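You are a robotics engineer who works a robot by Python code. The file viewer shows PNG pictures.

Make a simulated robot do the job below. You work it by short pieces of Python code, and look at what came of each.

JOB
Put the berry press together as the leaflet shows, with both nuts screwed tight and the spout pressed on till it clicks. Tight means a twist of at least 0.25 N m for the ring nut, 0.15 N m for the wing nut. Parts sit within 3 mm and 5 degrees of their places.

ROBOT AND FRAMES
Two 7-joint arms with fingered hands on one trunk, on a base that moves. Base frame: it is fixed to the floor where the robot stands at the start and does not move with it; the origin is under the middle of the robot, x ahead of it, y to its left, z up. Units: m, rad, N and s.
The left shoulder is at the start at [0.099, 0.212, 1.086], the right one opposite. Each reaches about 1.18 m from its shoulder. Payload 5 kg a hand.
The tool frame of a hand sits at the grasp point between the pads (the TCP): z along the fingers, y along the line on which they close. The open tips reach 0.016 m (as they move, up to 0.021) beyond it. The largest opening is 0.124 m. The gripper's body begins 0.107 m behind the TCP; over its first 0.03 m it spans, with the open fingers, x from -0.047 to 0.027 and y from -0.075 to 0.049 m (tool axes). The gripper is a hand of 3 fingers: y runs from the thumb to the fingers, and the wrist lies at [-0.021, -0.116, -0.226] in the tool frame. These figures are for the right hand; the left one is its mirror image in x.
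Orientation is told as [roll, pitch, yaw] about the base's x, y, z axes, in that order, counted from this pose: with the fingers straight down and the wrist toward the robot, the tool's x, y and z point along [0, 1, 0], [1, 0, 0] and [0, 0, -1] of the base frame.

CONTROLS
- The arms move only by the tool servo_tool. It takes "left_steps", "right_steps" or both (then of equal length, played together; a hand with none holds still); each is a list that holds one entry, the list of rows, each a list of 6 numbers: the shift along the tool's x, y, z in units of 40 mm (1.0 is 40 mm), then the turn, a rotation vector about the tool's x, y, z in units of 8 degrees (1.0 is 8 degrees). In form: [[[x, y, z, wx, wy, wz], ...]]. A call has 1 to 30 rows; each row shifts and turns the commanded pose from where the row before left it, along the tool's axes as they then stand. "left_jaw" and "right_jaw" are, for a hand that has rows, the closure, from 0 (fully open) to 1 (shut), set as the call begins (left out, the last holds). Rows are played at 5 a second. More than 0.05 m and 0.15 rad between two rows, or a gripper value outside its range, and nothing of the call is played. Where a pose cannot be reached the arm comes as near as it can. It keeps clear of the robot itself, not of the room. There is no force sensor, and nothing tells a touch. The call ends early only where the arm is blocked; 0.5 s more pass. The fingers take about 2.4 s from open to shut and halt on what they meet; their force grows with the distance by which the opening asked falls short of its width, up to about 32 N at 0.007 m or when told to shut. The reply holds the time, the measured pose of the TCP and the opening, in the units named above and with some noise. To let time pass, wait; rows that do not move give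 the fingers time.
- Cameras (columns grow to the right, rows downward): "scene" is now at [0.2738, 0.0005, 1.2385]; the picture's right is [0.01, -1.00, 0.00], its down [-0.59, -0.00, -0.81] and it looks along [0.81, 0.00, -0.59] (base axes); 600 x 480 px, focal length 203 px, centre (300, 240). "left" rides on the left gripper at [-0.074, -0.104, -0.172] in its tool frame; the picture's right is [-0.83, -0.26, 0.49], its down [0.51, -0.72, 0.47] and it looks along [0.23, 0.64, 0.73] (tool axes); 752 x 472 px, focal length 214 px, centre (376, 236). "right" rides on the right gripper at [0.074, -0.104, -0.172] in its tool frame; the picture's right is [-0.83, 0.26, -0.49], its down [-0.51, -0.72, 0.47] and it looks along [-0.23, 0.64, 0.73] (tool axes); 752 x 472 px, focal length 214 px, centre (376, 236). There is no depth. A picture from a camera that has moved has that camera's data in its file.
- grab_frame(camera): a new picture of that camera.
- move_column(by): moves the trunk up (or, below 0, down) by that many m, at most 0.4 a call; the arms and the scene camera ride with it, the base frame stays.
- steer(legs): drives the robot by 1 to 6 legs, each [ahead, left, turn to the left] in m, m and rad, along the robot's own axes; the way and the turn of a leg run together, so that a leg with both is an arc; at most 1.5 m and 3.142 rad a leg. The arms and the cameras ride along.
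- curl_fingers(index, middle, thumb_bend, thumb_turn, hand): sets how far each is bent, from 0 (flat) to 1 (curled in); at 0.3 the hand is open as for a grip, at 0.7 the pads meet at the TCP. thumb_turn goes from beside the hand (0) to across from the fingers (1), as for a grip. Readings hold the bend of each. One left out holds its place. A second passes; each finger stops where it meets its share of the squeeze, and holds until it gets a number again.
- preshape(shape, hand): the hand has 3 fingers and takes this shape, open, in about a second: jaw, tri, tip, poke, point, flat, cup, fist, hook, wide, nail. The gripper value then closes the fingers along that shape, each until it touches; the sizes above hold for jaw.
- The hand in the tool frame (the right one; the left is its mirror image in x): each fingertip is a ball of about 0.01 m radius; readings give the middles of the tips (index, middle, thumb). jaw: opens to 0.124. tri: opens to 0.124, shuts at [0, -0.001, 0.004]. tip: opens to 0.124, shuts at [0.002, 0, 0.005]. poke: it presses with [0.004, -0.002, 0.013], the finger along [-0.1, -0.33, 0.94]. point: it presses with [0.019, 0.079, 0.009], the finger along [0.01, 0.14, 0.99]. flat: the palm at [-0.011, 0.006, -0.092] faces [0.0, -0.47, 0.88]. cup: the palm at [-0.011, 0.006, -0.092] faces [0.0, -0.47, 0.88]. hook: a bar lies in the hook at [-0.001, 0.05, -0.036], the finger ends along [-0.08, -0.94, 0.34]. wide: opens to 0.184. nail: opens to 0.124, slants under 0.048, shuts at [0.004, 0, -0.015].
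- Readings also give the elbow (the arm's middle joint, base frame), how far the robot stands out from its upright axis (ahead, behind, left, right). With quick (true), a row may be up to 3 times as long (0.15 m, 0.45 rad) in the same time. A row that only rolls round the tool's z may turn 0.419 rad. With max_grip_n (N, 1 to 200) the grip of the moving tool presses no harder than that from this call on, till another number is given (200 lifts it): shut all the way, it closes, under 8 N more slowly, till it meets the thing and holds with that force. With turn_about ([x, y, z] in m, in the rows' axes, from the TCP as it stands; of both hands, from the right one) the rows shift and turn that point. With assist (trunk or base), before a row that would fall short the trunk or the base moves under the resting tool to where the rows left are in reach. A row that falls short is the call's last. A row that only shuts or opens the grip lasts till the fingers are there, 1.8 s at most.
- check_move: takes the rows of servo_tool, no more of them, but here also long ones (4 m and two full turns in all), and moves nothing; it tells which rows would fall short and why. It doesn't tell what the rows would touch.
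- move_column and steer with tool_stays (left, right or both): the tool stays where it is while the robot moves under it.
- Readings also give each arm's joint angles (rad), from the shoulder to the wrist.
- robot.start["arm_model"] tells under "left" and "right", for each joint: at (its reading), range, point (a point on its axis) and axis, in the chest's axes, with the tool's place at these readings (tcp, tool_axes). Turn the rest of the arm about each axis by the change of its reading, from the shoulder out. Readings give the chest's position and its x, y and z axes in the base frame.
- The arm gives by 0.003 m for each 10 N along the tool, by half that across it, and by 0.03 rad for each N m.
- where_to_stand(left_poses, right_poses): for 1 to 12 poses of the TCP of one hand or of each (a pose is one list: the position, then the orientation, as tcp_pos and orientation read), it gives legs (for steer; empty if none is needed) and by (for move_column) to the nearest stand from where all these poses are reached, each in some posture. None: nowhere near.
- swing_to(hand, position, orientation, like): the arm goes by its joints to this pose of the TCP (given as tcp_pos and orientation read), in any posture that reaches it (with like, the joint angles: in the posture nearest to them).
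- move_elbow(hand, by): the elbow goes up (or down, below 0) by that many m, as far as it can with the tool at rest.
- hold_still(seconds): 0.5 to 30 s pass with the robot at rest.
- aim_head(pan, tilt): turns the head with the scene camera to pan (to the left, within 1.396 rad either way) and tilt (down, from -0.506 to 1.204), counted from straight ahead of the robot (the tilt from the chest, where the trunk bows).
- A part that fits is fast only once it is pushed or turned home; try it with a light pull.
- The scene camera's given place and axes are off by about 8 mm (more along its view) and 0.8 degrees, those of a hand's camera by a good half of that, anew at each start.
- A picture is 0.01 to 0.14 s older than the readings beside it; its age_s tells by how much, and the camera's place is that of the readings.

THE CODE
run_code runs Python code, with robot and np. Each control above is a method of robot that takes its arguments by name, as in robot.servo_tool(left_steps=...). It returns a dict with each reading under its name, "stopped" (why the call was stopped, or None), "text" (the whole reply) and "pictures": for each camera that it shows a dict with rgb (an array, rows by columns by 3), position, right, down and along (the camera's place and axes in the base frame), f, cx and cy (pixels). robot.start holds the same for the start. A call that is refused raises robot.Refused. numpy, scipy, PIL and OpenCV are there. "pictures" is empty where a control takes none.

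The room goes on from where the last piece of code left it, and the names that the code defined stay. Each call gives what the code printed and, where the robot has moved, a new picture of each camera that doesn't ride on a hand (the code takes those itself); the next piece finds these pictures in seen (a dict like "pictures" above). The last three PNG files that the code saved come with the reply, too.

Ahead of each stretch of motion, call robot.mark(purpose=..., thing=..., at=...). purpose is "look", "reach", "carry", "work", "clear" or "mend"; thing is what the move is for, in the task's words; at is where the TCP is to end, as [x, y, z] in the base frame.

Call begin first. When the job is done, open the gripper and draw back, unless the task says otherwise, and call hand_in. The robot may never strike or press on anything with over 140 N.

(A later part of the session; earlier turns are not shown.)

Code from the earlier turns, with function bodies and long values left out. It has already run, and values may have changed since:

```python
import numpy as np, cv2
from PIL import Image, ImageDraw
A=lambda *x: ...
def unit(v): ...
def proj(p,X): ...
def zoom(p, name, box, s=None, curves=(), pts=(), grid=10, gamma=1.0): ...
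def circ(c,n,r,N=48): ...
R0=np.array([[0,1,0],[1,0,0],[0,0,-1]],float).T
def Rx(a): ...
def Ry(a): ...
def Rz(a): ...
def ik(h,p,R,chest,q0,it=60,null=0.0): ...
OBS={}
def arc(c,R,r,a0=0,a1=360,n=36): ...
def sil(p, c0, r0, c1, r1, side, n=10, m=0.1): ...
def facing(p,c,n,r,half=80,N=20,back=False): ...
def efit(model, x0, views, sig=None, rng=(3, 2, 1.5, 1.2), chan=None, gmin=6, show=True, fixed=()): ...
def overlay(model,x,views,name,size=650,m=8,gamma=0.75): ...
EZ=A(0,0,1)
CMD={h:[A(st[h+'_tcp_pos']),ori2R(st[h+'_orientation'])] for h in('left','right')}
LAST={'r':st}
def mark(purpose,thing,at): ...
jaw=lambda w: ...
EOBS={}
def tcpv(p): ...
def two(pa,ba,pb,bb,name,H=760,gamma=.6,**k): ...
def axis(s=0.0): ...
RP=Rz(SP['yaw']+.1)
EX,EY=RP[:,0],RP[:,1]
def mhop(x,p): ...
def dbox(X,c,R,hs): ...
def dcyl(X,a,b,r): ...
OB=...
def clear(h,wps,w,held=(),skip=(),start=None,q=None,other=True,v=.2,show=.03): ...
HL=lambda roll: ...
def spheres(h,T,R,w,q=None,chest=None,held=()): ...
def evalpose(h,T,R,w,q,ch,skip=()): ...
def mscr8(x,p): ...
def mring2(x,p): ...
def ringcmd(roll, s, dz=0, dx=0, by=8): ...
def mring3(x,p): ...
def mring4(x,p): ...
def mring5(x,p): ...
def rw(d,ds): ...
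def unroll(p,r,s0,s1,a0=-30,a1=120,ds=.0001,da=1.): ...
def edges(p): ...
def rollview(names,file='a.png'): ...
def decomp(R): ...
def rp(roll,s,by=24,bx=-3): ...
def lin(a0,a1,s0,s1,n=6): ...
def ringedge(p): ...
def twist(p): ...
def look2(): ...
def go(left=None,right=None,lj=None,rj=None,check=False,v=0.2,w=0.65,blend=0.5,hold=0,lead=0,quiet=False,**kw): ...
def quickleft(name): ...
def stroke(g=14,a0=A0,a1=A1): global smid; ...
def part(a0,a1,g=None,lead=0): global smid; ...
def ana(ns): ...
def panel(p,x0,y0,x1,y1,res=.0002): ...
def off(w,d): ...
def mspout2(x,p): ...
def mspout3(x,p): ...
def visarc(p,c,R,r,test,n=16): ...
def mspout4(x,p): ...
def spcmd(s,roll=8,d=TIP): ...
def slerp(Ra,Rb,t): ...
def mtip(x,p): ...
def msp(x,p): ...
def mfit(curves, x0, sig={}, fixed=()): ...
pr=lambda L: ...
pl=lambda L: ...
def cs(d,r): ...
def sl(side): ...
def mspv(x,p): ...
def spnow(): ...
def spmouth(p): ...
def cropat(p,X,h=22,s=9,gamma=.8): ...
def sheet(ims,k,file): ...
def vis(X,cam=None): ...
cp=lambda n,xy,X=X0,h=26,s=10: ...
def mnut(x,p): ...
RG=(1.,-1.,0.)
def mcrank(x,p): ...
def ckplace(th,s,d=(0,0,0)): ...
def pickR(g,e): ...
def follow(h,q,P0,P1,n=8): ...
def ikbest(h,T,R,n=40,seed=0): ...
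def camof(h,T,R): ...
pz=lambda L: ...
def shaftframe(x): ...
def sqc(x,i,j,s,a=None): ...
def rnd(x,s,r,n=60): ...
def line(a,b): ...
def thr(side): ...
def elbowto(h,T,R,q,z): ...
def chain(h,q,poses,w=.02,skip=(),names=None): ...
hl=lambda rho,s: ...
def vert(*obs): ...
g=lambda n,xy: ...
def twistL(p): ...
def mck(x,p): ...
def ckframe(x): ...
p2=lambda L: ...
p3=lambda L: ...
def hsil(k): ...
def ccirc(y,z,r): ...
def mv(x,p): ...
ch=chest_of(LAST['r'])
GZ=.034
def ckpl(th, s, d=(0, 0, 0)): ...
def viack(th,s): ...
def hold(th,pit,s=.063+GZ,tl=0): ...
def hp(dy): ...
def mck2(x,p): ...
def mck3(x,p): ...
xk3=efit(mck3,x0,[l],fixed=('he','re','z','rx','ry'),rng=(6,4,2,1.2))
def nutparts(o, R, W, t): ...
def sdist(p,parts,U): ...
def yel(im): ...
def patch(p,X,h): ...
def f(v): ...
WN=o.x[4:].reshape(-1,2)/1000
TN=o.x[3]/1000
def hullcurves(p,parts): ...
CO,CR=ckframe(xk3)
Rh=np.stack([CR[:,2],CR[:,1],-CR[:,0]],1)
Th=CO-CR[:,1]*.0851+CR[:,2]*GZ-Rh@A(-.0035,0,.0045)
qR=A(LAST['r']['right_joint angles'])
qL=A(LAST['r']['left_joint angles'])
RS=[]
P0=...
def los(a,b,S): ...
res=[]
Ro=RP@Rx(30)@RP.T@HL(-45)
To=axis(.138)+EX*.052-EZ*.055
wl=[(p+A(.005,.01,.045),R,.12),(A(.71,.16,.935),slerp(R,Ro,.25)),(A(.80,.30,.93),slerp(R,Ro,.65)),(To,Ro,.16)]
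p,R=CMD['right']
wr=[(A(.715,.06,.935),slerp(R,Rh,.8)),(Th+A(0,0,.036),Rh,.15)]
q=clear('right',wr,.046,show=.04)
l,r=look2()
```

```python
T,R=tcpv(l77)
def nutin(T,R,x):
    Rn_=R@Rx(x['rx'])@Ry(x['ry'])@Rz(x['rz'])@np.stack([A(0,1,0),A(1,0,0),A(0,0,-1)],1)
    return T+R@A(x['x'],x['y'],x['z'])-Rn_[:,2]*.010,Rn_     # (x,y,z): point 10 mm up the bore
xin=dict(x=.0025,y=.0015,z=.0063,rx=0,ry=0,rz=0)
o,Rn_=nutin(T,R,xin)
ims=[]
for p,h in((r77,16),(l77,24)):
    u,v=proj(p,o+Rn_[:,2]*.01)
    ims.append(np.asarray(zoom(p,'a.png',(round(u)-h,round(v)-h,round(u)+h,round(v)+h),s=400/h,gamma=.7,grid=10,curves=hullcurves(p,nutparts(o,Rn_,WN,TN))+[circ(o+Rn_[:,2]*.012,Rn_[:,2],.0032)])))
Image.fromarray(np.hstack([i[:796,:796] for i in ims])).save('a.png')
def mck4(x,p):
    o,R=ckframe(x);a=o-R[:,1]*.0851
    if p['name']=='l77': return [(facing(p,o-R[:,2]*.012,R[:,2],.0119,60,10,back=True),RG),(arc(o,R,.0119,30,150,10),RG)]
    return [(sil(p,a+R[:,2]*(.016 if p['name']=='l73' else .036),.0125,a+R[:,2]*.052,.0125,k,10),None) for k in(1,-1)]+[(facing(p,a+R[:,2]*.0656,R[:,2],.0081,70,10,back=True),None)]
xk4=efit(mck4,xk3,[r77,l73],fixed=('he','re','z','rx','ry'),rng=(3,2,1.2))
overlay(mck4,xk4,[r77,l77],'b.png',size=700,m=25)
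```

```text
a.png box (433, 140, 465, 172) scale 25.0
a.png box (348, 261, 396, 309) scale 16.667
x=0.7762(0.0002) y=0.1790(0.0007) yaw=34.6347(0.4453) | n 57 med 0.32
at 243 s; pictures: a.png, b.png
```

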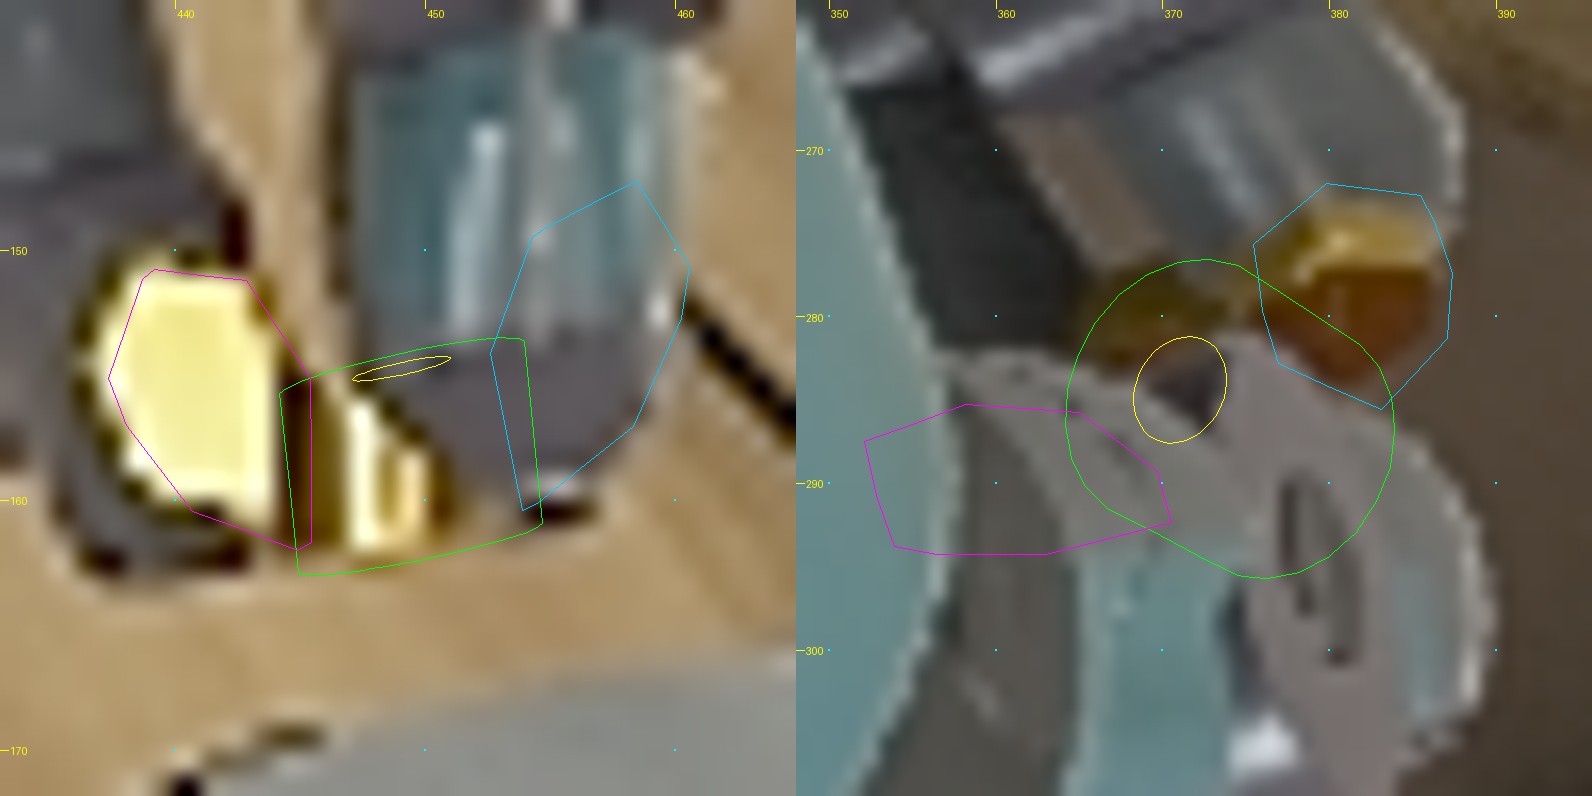

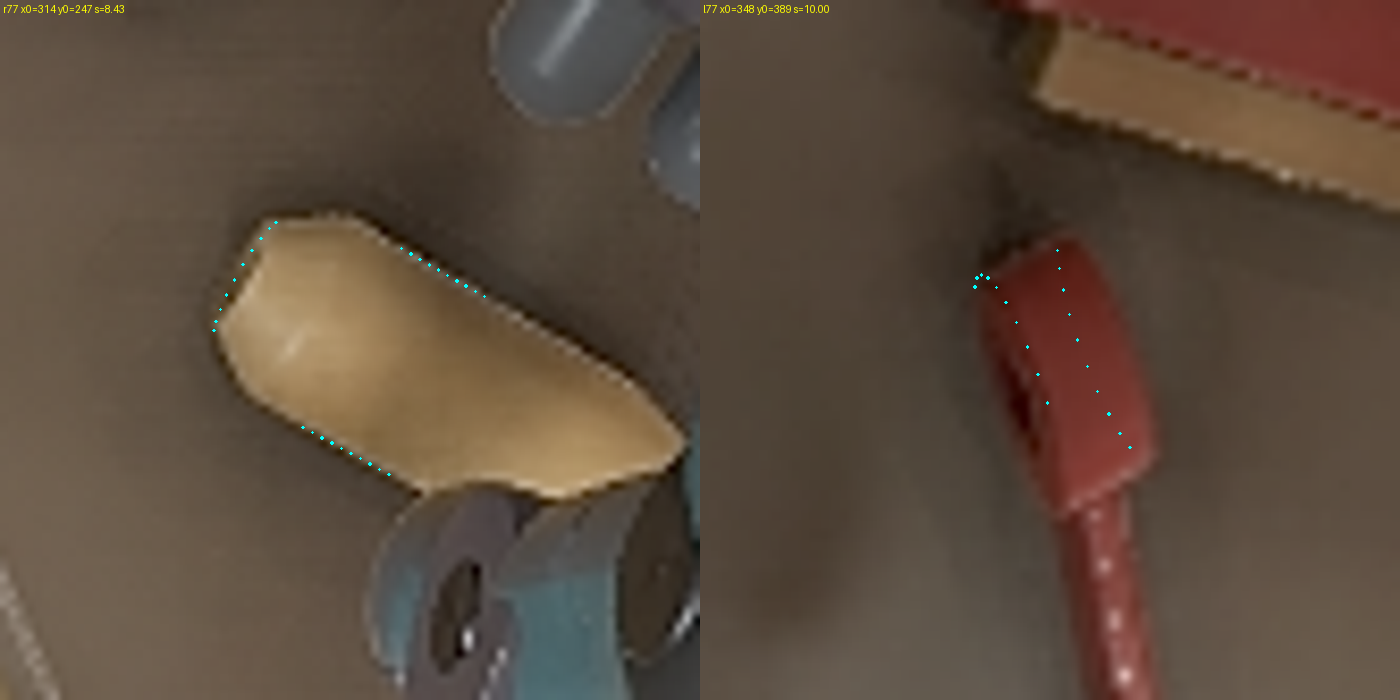

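```python
import inspect
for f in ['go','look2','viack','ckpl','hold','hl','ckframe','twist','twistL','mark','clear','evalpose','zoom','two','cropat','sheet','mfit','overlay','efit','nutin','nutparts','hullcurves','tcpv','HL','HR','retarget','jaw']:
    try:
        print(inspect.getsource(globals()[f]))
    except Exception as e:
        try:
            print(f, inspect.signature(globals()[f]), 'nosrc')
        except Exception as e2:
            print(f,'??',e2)
print(Th,Rh,CMD)
print(xk3,xk4)
```

```text
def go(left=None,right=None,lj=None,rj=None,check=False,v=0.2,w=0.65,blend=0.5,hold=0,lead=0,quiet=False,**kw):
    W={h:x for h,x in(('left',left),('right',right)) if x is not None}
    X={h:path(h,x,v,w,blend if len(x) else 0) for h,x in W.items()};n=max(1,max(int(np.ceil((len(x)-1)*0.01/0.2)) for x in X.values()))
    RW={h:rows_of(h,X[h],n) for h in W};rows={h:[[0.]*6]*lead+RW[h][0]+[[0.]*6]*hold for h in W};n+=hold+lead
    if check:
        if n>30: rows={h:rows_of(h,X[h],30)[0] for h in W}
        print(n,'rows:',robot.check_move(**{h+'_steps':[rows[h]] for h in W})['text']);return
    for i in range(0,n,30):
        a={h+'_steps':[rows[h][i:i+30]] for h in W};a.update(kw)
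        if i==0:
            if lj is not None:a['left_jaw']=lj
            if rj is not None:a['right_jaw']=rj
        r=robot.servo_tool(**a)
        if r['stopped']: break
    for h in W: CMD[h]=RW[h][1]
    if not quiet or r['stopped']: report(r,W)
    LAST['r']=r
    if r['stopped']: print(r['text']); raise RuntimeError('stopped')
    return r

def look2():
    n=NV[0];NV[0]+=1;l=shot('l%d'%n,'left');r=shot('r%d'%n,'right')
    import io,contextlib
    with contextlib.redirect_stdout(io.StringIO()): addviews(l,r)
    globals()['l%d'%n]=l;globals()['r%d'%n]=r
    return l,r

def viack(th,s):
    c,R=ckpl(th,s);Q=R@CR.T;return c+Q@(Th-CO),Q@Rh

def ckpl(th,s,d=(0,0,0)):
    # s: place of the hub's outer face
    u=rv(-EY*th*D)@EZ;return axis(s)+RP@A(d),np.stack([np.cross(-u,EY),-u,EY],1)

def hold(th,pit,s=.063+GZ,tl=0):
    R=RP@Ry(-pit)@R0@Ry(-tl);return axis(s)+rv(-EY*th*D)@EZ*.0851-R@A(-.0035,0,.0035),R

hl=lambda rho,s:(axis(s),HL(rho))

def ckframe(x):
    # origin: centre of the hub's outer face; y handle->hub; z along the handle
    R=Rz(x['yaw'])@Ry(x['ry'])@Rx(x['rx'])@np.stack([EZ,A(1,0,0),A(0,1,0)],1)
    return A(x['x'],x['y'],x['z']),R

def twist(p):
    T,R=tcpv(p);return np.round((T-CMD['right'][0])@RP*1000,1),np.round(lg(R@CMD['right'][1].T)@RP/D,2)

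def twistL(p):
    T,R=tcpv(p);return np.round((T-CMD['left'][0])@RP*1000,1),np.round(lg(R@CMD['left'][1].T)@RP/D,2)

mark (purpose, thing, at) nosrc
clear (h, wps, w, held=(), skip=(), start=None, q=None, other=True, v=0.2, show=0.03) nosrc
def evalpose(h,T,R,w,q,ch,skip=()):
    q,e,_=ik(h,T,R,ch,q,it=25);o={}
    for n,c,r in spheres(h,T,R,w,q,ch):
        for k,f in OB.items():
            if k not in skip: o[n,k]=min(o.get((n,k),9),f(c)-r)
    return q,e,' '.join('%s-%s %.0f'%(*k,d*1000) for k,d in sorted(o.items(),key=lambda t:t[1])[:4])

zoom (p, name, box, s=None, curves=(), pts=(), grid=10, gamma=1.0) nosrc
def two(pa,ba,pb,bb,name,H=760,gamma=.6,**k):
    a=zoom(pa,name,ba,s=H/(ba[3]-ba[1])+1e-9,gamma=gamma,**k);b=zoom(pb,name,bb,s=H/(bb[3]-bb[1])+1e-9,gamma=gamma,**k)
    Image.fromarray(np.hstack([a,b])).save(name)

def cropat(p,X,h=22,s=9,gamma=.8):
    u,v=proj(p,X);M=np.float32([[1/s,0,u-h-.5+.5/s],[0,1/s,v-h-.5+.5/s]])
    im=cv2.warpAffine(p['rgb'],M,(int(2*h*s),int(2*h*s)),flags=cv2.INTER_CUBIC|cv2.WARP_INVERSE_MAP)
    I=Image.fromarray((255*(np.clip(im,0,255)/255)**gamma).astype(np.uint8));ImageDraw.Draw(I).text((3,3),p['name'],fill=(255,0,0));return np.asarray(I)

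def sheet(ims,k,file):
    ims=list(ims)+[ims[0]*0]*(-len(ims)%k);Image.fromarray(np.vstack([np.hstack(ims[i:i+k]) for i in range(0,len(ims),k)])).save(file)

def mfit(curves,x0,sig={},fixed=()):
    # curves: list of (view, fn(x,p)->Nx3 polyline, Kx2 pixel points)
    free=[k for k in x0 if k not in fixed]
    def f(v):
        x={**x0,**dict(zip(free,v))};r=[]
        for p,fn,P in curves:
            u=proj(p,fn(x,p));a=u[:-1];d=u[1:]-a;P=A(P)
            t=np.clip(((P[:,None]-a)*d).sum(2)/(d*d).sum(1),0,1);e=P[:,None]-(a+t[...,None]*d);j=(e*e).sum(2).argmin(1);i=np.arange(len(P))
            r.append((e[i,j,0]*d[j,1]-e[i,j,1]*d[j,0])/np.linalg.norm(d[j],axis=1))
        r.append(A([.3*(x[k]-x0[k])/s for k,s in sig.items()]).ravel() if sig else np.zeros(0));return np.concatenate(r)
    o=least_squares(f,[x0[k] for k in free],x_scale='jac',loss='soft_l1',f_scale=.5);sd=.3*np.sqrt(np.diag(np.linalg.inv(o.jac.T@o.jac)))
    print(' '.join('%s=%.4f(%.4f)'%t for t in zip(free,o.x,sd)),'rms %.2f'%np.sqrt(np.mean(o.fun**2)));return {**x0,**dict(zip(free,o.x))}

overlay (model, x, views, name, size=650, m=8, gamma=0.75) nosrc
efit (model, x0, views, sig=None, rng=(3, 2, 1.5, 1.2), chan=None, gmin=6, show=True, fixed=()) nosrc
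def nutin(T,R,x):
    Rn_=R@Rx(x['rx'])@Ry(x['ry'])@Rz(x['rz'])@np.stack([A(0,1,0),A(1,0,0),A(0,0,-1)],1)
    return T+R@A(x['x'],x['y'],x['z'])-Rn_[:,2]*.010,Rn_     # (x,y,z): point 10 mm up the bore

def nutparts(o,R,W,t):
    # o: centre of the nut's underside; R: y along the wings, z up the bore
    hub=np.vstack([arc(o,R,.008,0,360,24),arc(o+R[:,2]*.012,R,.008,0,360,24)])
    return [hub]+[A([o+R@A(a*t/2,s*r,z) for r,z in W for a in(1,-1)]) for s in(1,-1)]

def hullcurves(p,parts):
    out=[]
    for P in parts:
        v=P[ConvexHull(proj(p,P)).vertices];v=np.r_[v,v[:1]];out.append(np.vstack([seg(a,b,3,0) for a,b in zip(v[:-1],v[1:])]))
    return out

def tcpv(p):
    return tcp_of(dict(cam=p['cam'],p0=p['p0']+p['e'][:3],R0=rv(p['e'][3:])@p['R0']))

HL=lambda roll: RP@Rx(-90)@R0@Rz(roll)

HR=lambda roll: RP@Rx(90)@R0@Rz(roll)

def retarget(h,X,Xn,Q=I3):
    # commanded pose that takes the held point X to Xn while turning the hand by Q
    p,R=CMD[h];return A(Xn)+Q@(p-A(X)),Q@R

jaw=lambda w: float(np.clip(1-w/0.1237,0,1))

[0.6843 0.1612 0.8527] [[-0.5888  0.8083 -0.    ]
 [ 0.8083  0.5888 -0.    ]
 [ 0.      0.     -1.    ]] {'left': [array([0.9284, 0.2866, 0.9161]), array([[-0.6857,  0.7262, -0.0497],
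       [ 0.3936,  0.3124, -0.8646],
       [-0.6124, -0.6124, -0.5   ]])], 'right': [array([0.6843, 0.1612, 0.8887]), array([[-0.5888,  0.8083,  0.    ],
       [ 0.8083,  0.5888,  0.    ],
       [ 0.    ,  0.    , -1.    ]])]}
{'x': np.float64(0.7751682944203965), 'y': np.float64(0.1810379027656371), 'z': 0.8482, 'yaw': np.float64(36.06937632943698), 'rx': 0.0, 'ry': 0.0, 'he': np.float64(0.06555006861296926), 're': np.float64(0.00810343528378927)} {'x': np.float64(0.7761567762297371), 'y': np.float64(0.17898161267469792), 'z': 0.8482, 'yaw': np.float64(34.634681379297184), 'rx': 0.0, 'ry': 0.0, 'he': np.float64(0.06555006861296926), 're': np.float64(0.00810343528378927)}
at 243 s; pictures: none, as the robot has not moved
```

```python
l,r=look2()
s=robot.grab_frame(camera='scene')
Image.fromarray(np.vstack([cv2.resize(l['rgb'],None,fx=1.6,fy=1.6,interpolation=cv2.INTER_CUBIC),cv2.resize(r['rgb'],None,fx=1.6,fy=1.6,interpolation=cv2.INTER_CUBIC)])).save('a.png')
Image.fromarray(cv2.resize(s['pictures']['scene']['rgb'],None,fx=2,fy=2,interpolation=cv2.INTER_CUBIC)).save('b.png')
print(twist(r),twistL(l));print(CO,CR,GZ)
print(s['text'][:1500])
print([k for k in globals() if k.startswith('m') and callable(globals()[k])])
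```

```text
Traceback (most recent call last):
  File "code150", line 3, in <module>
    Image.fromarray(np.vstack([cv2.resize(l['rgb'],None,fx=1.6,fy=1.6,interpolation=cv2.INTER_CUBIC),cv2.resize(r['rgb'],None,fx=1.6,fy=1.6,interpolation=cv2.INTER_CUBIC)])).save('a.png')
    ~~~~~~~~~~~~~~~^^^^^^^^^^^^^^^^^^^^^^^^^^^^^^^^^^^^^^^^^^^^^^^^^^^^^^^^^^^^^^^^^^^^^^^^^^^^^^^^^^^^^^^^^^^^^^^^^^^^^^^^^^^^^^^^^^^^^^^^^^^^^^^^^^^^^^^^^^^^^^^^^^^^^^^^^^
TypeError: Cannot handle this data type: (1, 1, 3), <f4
at 243 s; pictures: none, as the robot has not moved
```

```python
u8=lambda im:np.clip(im,0,255).astype(np.uint8)
def big(p,k=1.6,g=.8): return u8(255*(np.clip(cv2.resize(np.float32(p['rgb']),None,fx=k,fy=k,interpolation=cv2.INTER_CUBIC),0,255)/255)**g)
Image.fromarray(np.vstack([big(l),big(r)])).save('a.png')
Image.fromarray(big(s['pictures']['scene'],2)).save('b.png')
print(twist(r),twistL(l));print(CO,CR,GZ)
print(s['text'][:1500])
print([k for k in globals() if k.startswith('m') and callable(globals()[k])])
import os;print(os.getcwd(),sorted(os.listdir('.')))
```

```text
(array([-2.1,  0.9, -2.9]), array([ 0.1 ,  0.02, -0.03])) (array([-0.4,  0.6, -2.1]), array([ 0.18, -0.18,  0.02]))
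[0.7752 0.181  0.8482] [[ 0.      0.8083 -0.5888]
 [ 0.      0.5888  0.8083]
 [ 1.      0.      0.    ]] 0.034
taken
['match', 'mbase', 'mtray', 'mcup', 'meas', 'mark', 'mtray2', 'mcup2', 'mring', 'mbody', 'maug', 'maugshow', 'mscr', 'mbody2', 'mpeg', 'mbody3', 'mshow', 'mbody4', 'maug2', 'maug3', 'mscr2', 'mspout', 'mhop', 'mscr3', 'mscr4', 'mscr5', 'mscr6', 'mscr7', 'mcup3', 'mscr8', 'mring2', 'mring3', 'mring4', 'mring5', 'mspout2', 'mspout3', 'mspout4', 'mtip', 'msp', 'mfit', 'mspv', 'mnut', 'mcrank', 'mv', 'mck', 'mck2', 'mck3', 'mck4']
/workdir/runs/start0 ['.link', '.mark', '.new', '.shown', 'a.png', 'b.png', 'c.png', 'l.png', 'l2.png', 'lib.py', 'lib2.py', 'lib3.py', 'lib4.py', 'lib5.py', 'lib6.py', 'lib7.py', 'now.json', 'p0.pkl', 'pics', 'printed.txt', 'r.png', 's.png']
at 243 s; pictures: a.png, b.png
```

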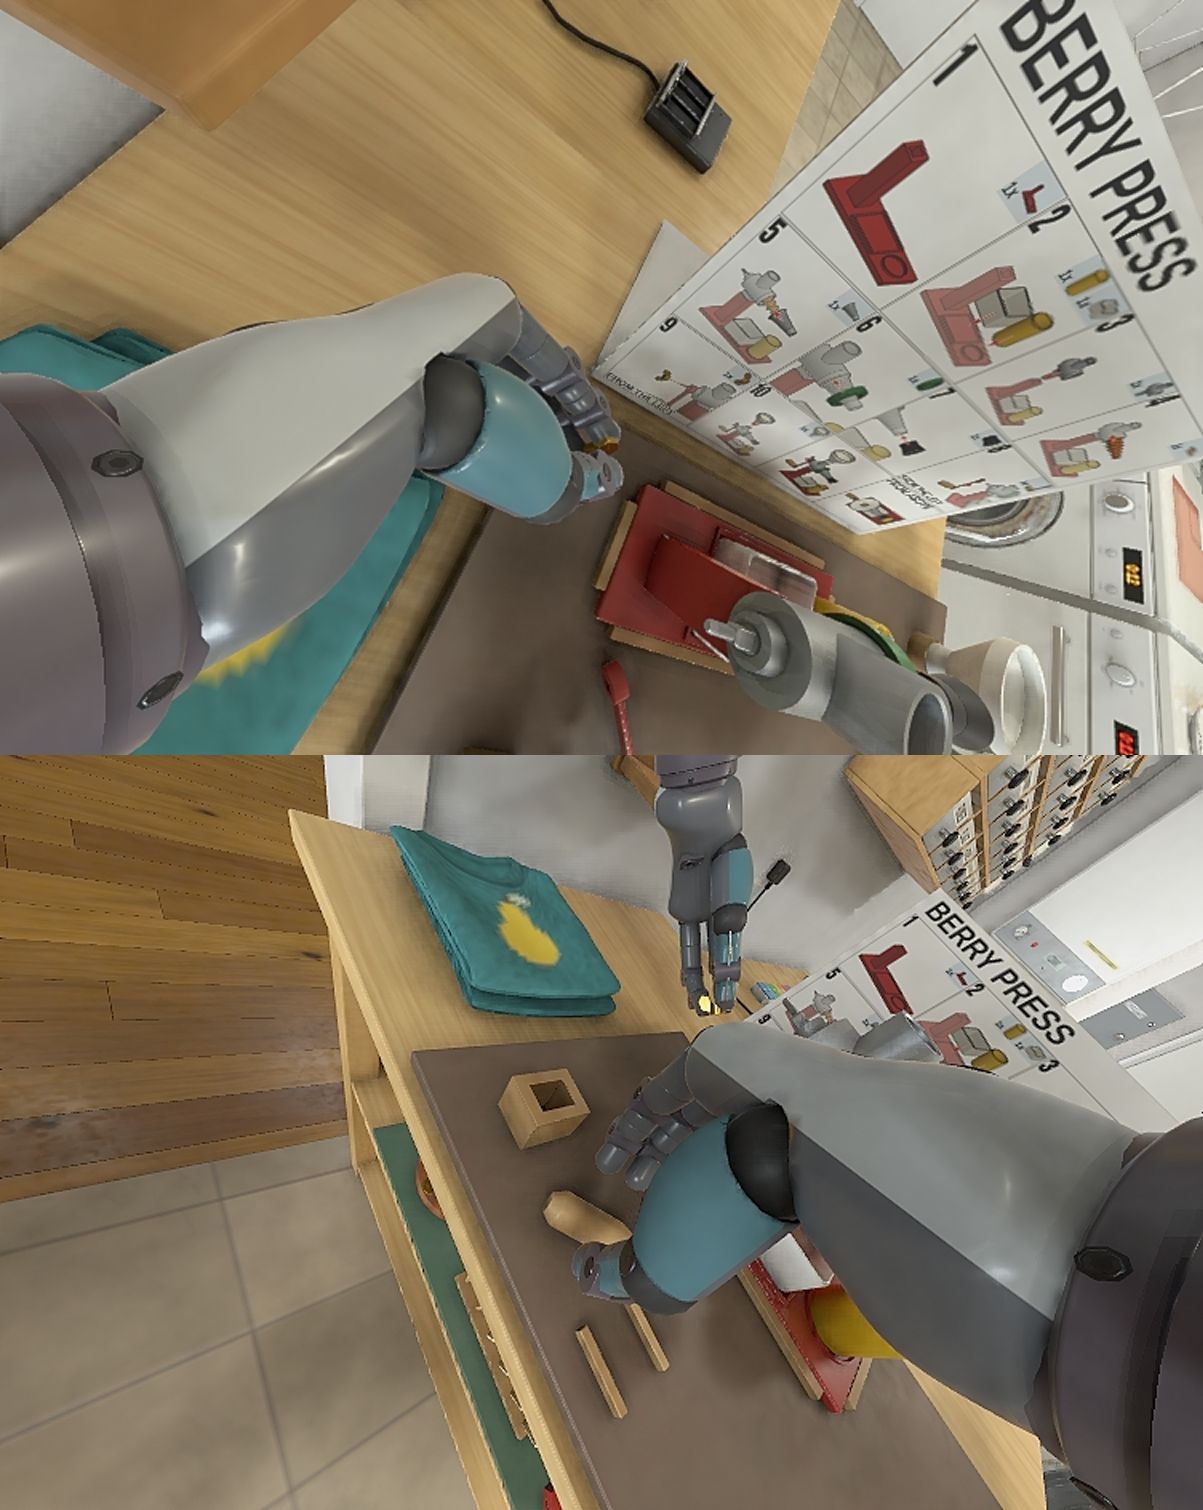

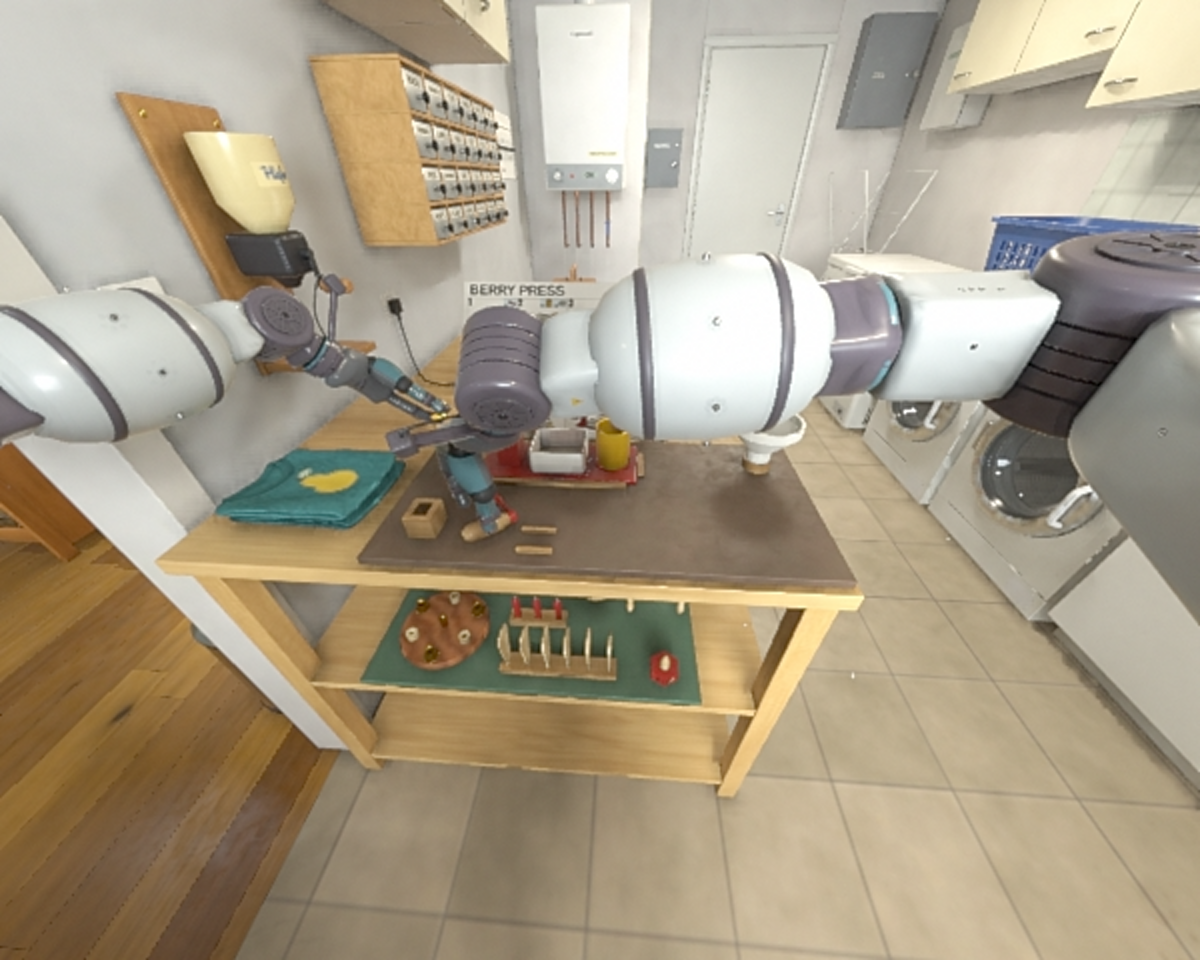

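```python
T,R=tcpv(r);print(T, LAST['r'].keys())
print(LAST['r']['text'])
def ckcurves(o,Rc,p):
    H=o-Rc[:,1]*.085
    Rh_=Rc
    cs=[arc(H+Rc[:,2]*z,Rc,rr,0,360,30) for z,rr in((.013,.0125),(.055,.0125),(.0656,.008))]
    cs+=[arc(o+Rc[:,2]*z,Rc,.012,0,360,30) for z in(0,-.012)]
    return cs
a=zoom(r,'a.png',(320,220,440,360),s=7,curves=ckcurves(CO,CR,r),pts=[Th,Th+A(0,0,-.016)],gamma=.7)
b=zoom(l,'b.png',(340,372,490,472),s=7,curves=ckcurves(CO,CR,l),gamma=.7)
```

```text
[0.6822 0.1623 0.8858] dict_keys(['stopped', 'text', 'clock', 'left_tcp_pos', 'left_orientation', 'left_gripper_width', 'left_shape', 'left_bend', 'left_fingertips', 'left_joint angles', 'left_elbow', 'right_tcp_pos', 'right_orientation', 'right_gripper_width', 'right_shape', 'right_bend', 'right_fingertips', 'right_joint angles', 'right_elbow', "right joints allow a turn about the tool's z of", 'trunk travel left (down, up)', 'robot x, y, heading', 'stands out', 'chest position', 'chest axes', 'head pan, tilt', 'pictures'])
clock: 243.1
left_tcp_pos: [0.9292, 0.2884, 0.9141]
left_orientation: [-0.883, 0.656, 0.408]
left_gripper_width: 0.0042
left_shape: jaw
left_bend: [0.69, 0.68, 0.69, 1.0]
left_fingertips: [[-0.0088, 0.011, 0.0053], [0.0167, 0.0127, 0.0036], [-0.0014, -0.0125, 0.0035]]
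left_joint angles: [2.217, 0.925, -1.607, 1.278, 2.0, -0.976, 1.185]
left_elbow: [0.4164, 0.5725, 1.0922]
right_tcp_pos: [0.685, 0.1615, 0.886]
right_orientation: [-0.002, -0.003, 0.63]
right_gripper_width: 0.0474
right_shape: jaw
right_bend: [0.55, 0.55, 0.54, 1.0]
right_fingertips: [[0.0079, 0.0328, 0.0049], [-0.0151, 0.0327, 0.0037], [0.0002, -0.0343, 0.003]]
right_joint angles: [2.36, 0.391, -1.696, 1.937, -2.018, 1.091, -2.072]
right_elbow: [0.5489, -0.3613, 1.1556]
right joints allow a turn about the tool's z of: [5.76, -0.524]
trunk travel left (down, up): [-0.276, 0.287]
robot x, y, heading: [-0.0006, 0.0014, 0.0]
stands out: [0.988, 0.297, 0.649, 0.434]
chest position: [0.0814, -0.001, 1.1006]
chest axes: [[0.8086, 0.0004, -0.5883], [-0.0004, 1.0, 0.0001], [0.5883, 0.0002, 0.8086]]
head pan, tilt: [0.007, 0.628]
a.png box (320, 220, 440, 360) scale 7
b.png box (340, 372, 490, 472) scale 7
at 243 s; pictures: a.png, b.png
```

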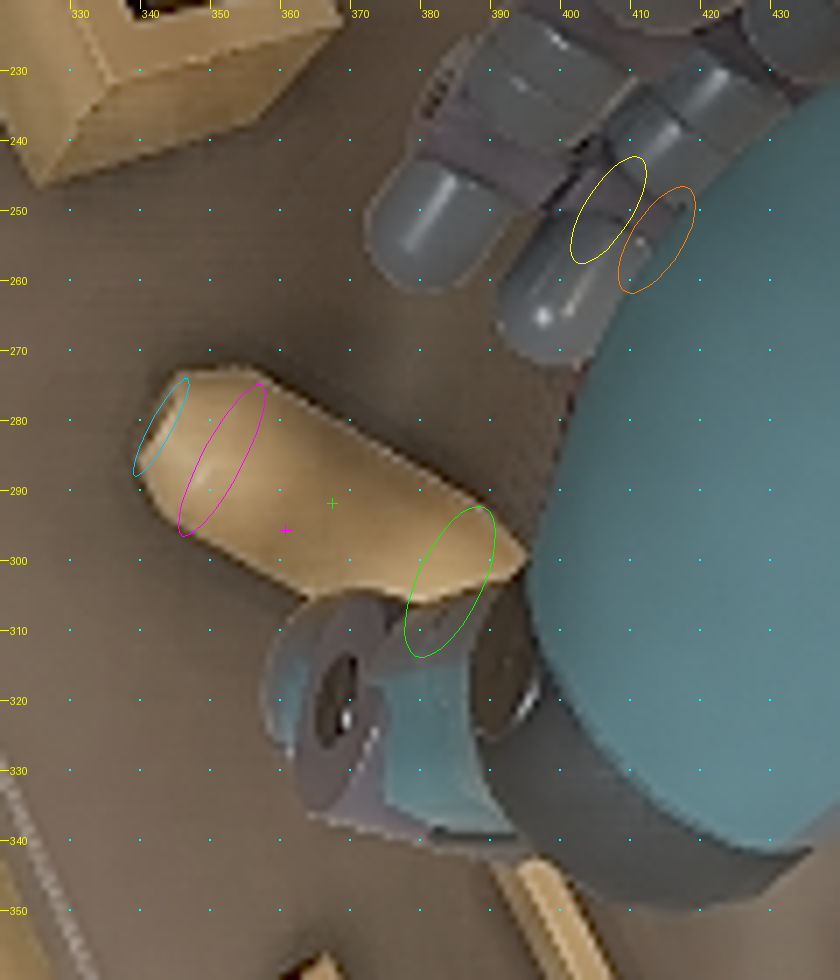

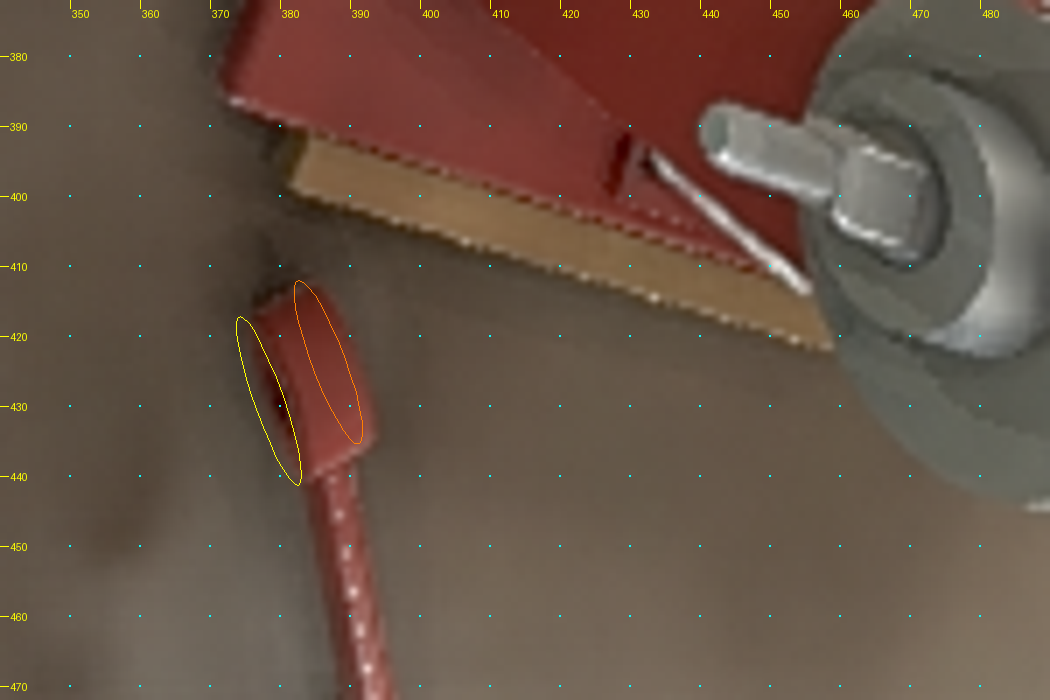

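```python
Tg=Th+A(.0018,-.001,.002)
mark('reach','crank',Tg)
go(right=[(Tg,Rh,.06)],quiet=True)
l,r=look2();print(tcpv(r)[0],twist(r))
go(right=[],rj=1,max_grip_n=20)
l2,r2=look2();print(tcpv(r2)[0],twist(r2),LAST['r']['right_fingertips'],LAST['r']['right_gripper_width'])
two(r,(340,220,450,350),r2,(340,220,450,350),'a.png',gamma=.7)
two(l,(340,392,430,472),l2,(340,392,430,472),'b.png',H=560,gamma=.7)
```

```text
[0.6841 0.1611 0.8522] (array([-2. ,  0.8, -2.5]), array([ 0.25,  0.01, -0.04]))
right tcp [0.6836 0.1616 0.8524] err mm [-2.5  1.3 -2.3] deg [ 0.24 -0.03  0.02] w 0.0359 elbow [ 0.55 -0.36  1.14] q [ 2.31  0.39 -1.72  1.94 -2.08  1.07 -2.05] t 245.5
[0.6837 0.1611 0.8524] (array([-2.4,  0.8, -2.3]), array([ 0.32, -0.03, -0.05])) [[0.0085, 0.0261, 0.0052], [-0.0154, 0.0259, 0.0047], [0.0002, -0.0284, 0.0031]] 0.0359
a.png box (340, 220, 450, 350) scale 5.846
a.png box (340, 220, 450, 350) scale 5.846
b.png box (340, 392, 430, 472) scale 7.0
b.png box (340, 392, 430, 472) scale 7.0
at 246 s; pictures: scene, a.png, b.png
```

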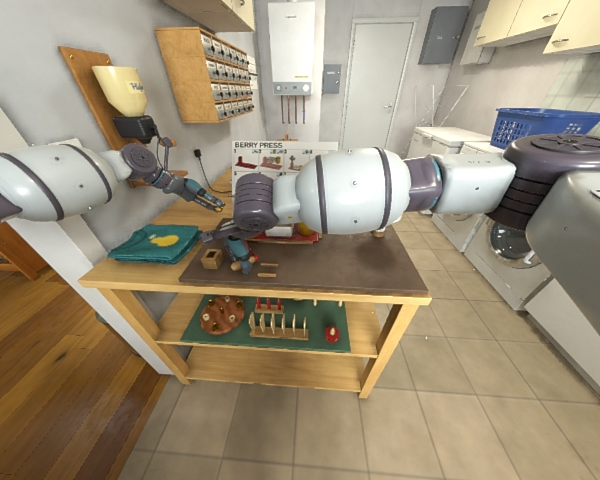

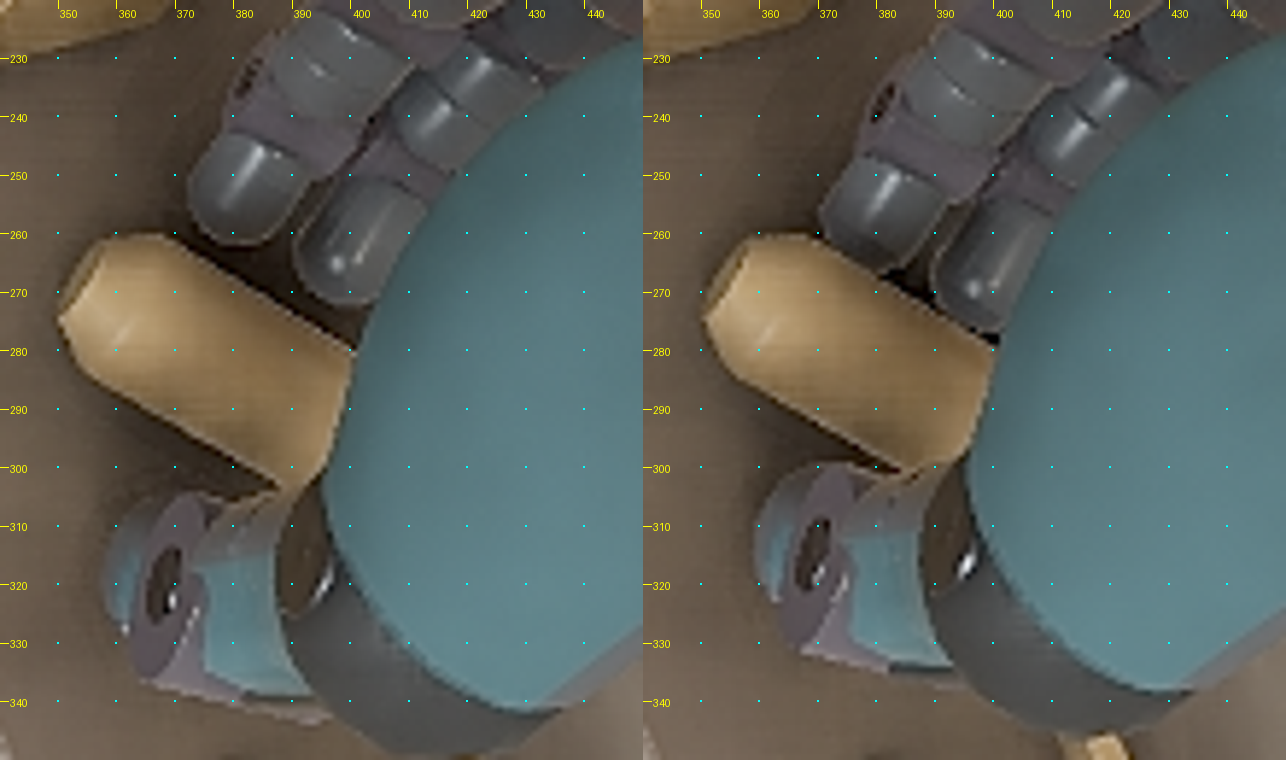

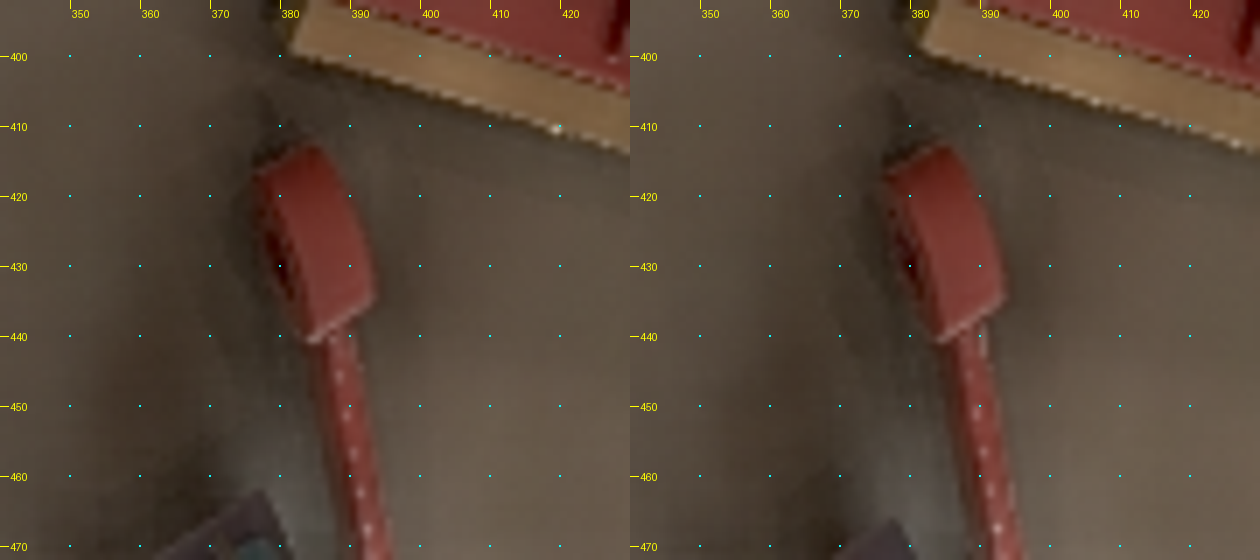

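```python
rr=robot.hold_still(seconds=.5);print(rr['right_gripper_width'],rr['right_fingertips'],rr['right_bend'],rr['right_tcp_pos'],rr['clock'])
l3,r3=look2();print(tcpv(r3)[0],twist(r3))
two(r2,(340,220,450,350),r3,(340,220,450,350),'a.png',gamma=.7)
two(l2,(340,392,430,472),l3,(340,392,430,472),'b.png',H=560,gamma=.7)
```

```text
0.0244 [[0.0079, 0.0188, 0.0059], [-0.015, 0.0201, 0.0038], [0.0001, -0.0252, 0.0026]] [0.64, 0.63, 0.61, 1.0] [0.6855, 0.1606, 0.8516] 246.0
[0.6834 0.1609 0.8524] (array([-2.8,  0.5, -2.3]), array([ 0.22,  0.05, -0.06]))
a.png box (340, 220, 450, 350) scale 5.846
a.png box (340, 220, 450, 350) scale 5.846
b.png box (340, 392, 430, 472) scale 7.0
b.png box (340, 392, 430, 472) scale 7.0
at 246 s; pictures: scene, a.png, b.png
```

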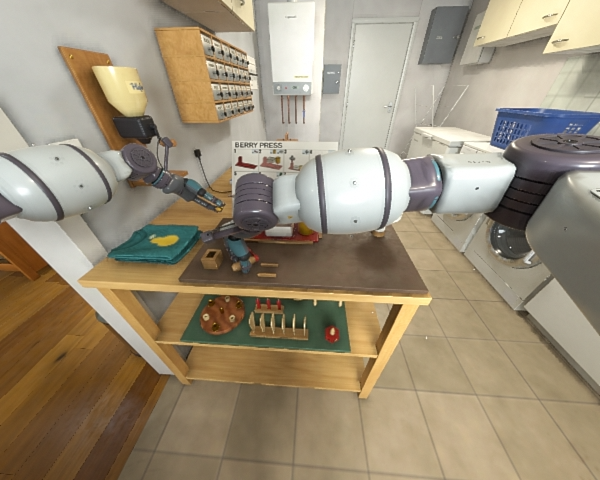

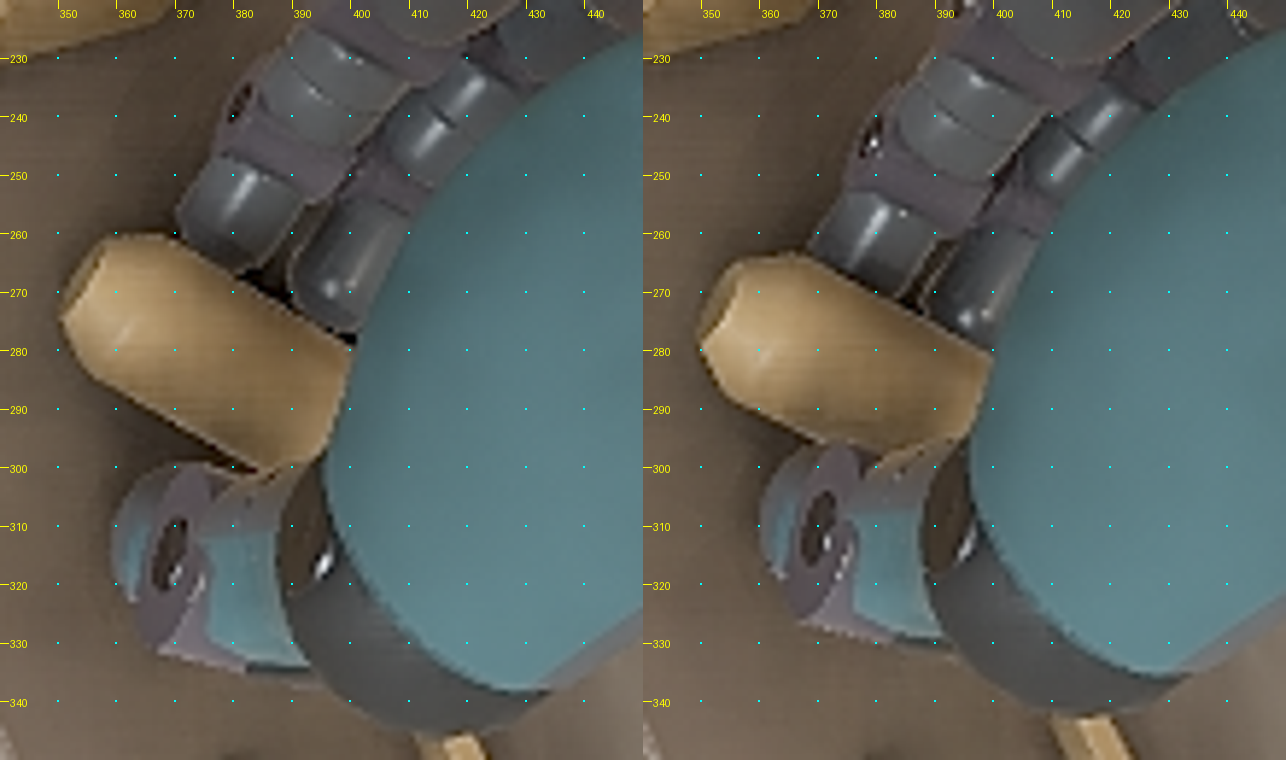

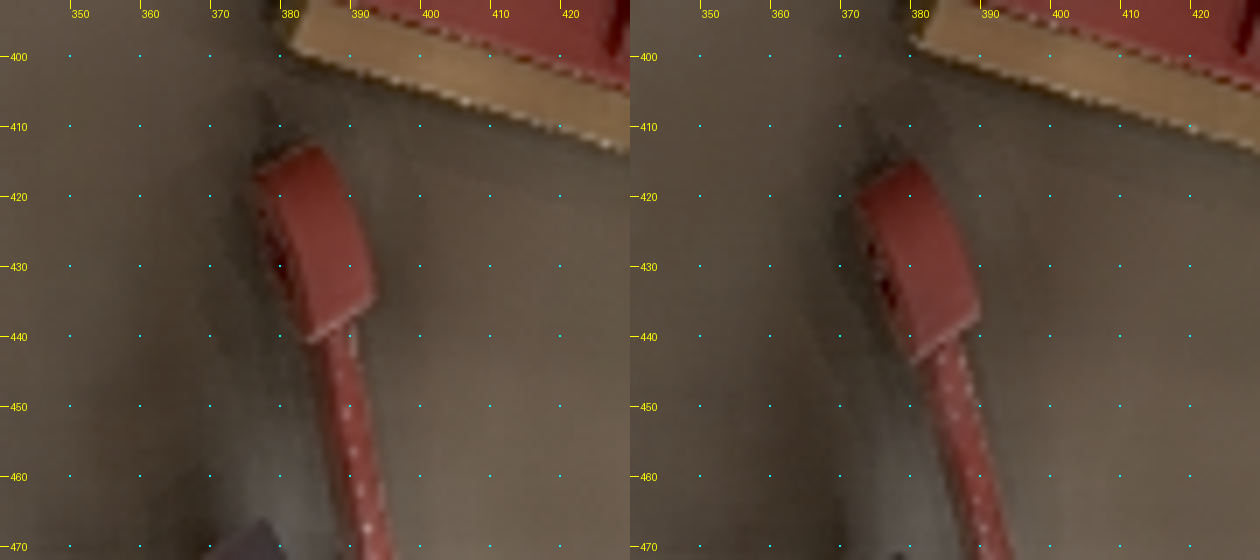

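```python
Tp,Rp=viack(90,.105)
mark('carry','crank',Tp)
go(right=[(CMD['right'][0]+A(0,0,.018),Rh,.05)])
l4,r4=look2();print(tcpv(r4)[0],twist(r4),LAST['r']['right_fingertips'])
two(r3,(340,220,450,350),r4,(340,220,450,350),'a.png',gamma=.7)
two(l3,(340,392,430,472),l4,(340,392,430,472),'b.png',H=560,gamma=.7)
print(Tp,Rp)
```

```text
right tcp [0.6857 0.1612 0.8701] err mm [-0.4  0.9 -2.6] deg [ 0.24 -0.08 -0.11] w 0.0195 elbow [ 0.55 -0.36  1.14] q [ 2.33  0.39 -1.7   1.93 -2.05  1.08 -2.07] t 247.4
[0.6852 0.1612 0.8695] (array([-1. ,  0.9, -3.2]), array([ 0.25,  0.03, -0.09])) [[0.0084, 0.0167, 0.0057], [-0.0162, 0.018, 0.0045], [-0.0003, -0.0223, 0.003]]
a.png box (340, 220, 450, 350) scale 5.846
a.png box (340, 220, 450, 350) scale 5.846
b.png box (340, 392, 430, 472) scale 7.0
b.png box (340, 392, 430, 472) scale 7.0
[0.7921 0.2993 0.9756] [[ 0.0574  0.9984 -0.    ]
 [ 0.9984 -0.0574  0.    ]
 [-0.     -0.     -1.    ]]
at 247 s; pictures: scene, a.png, b.png
```

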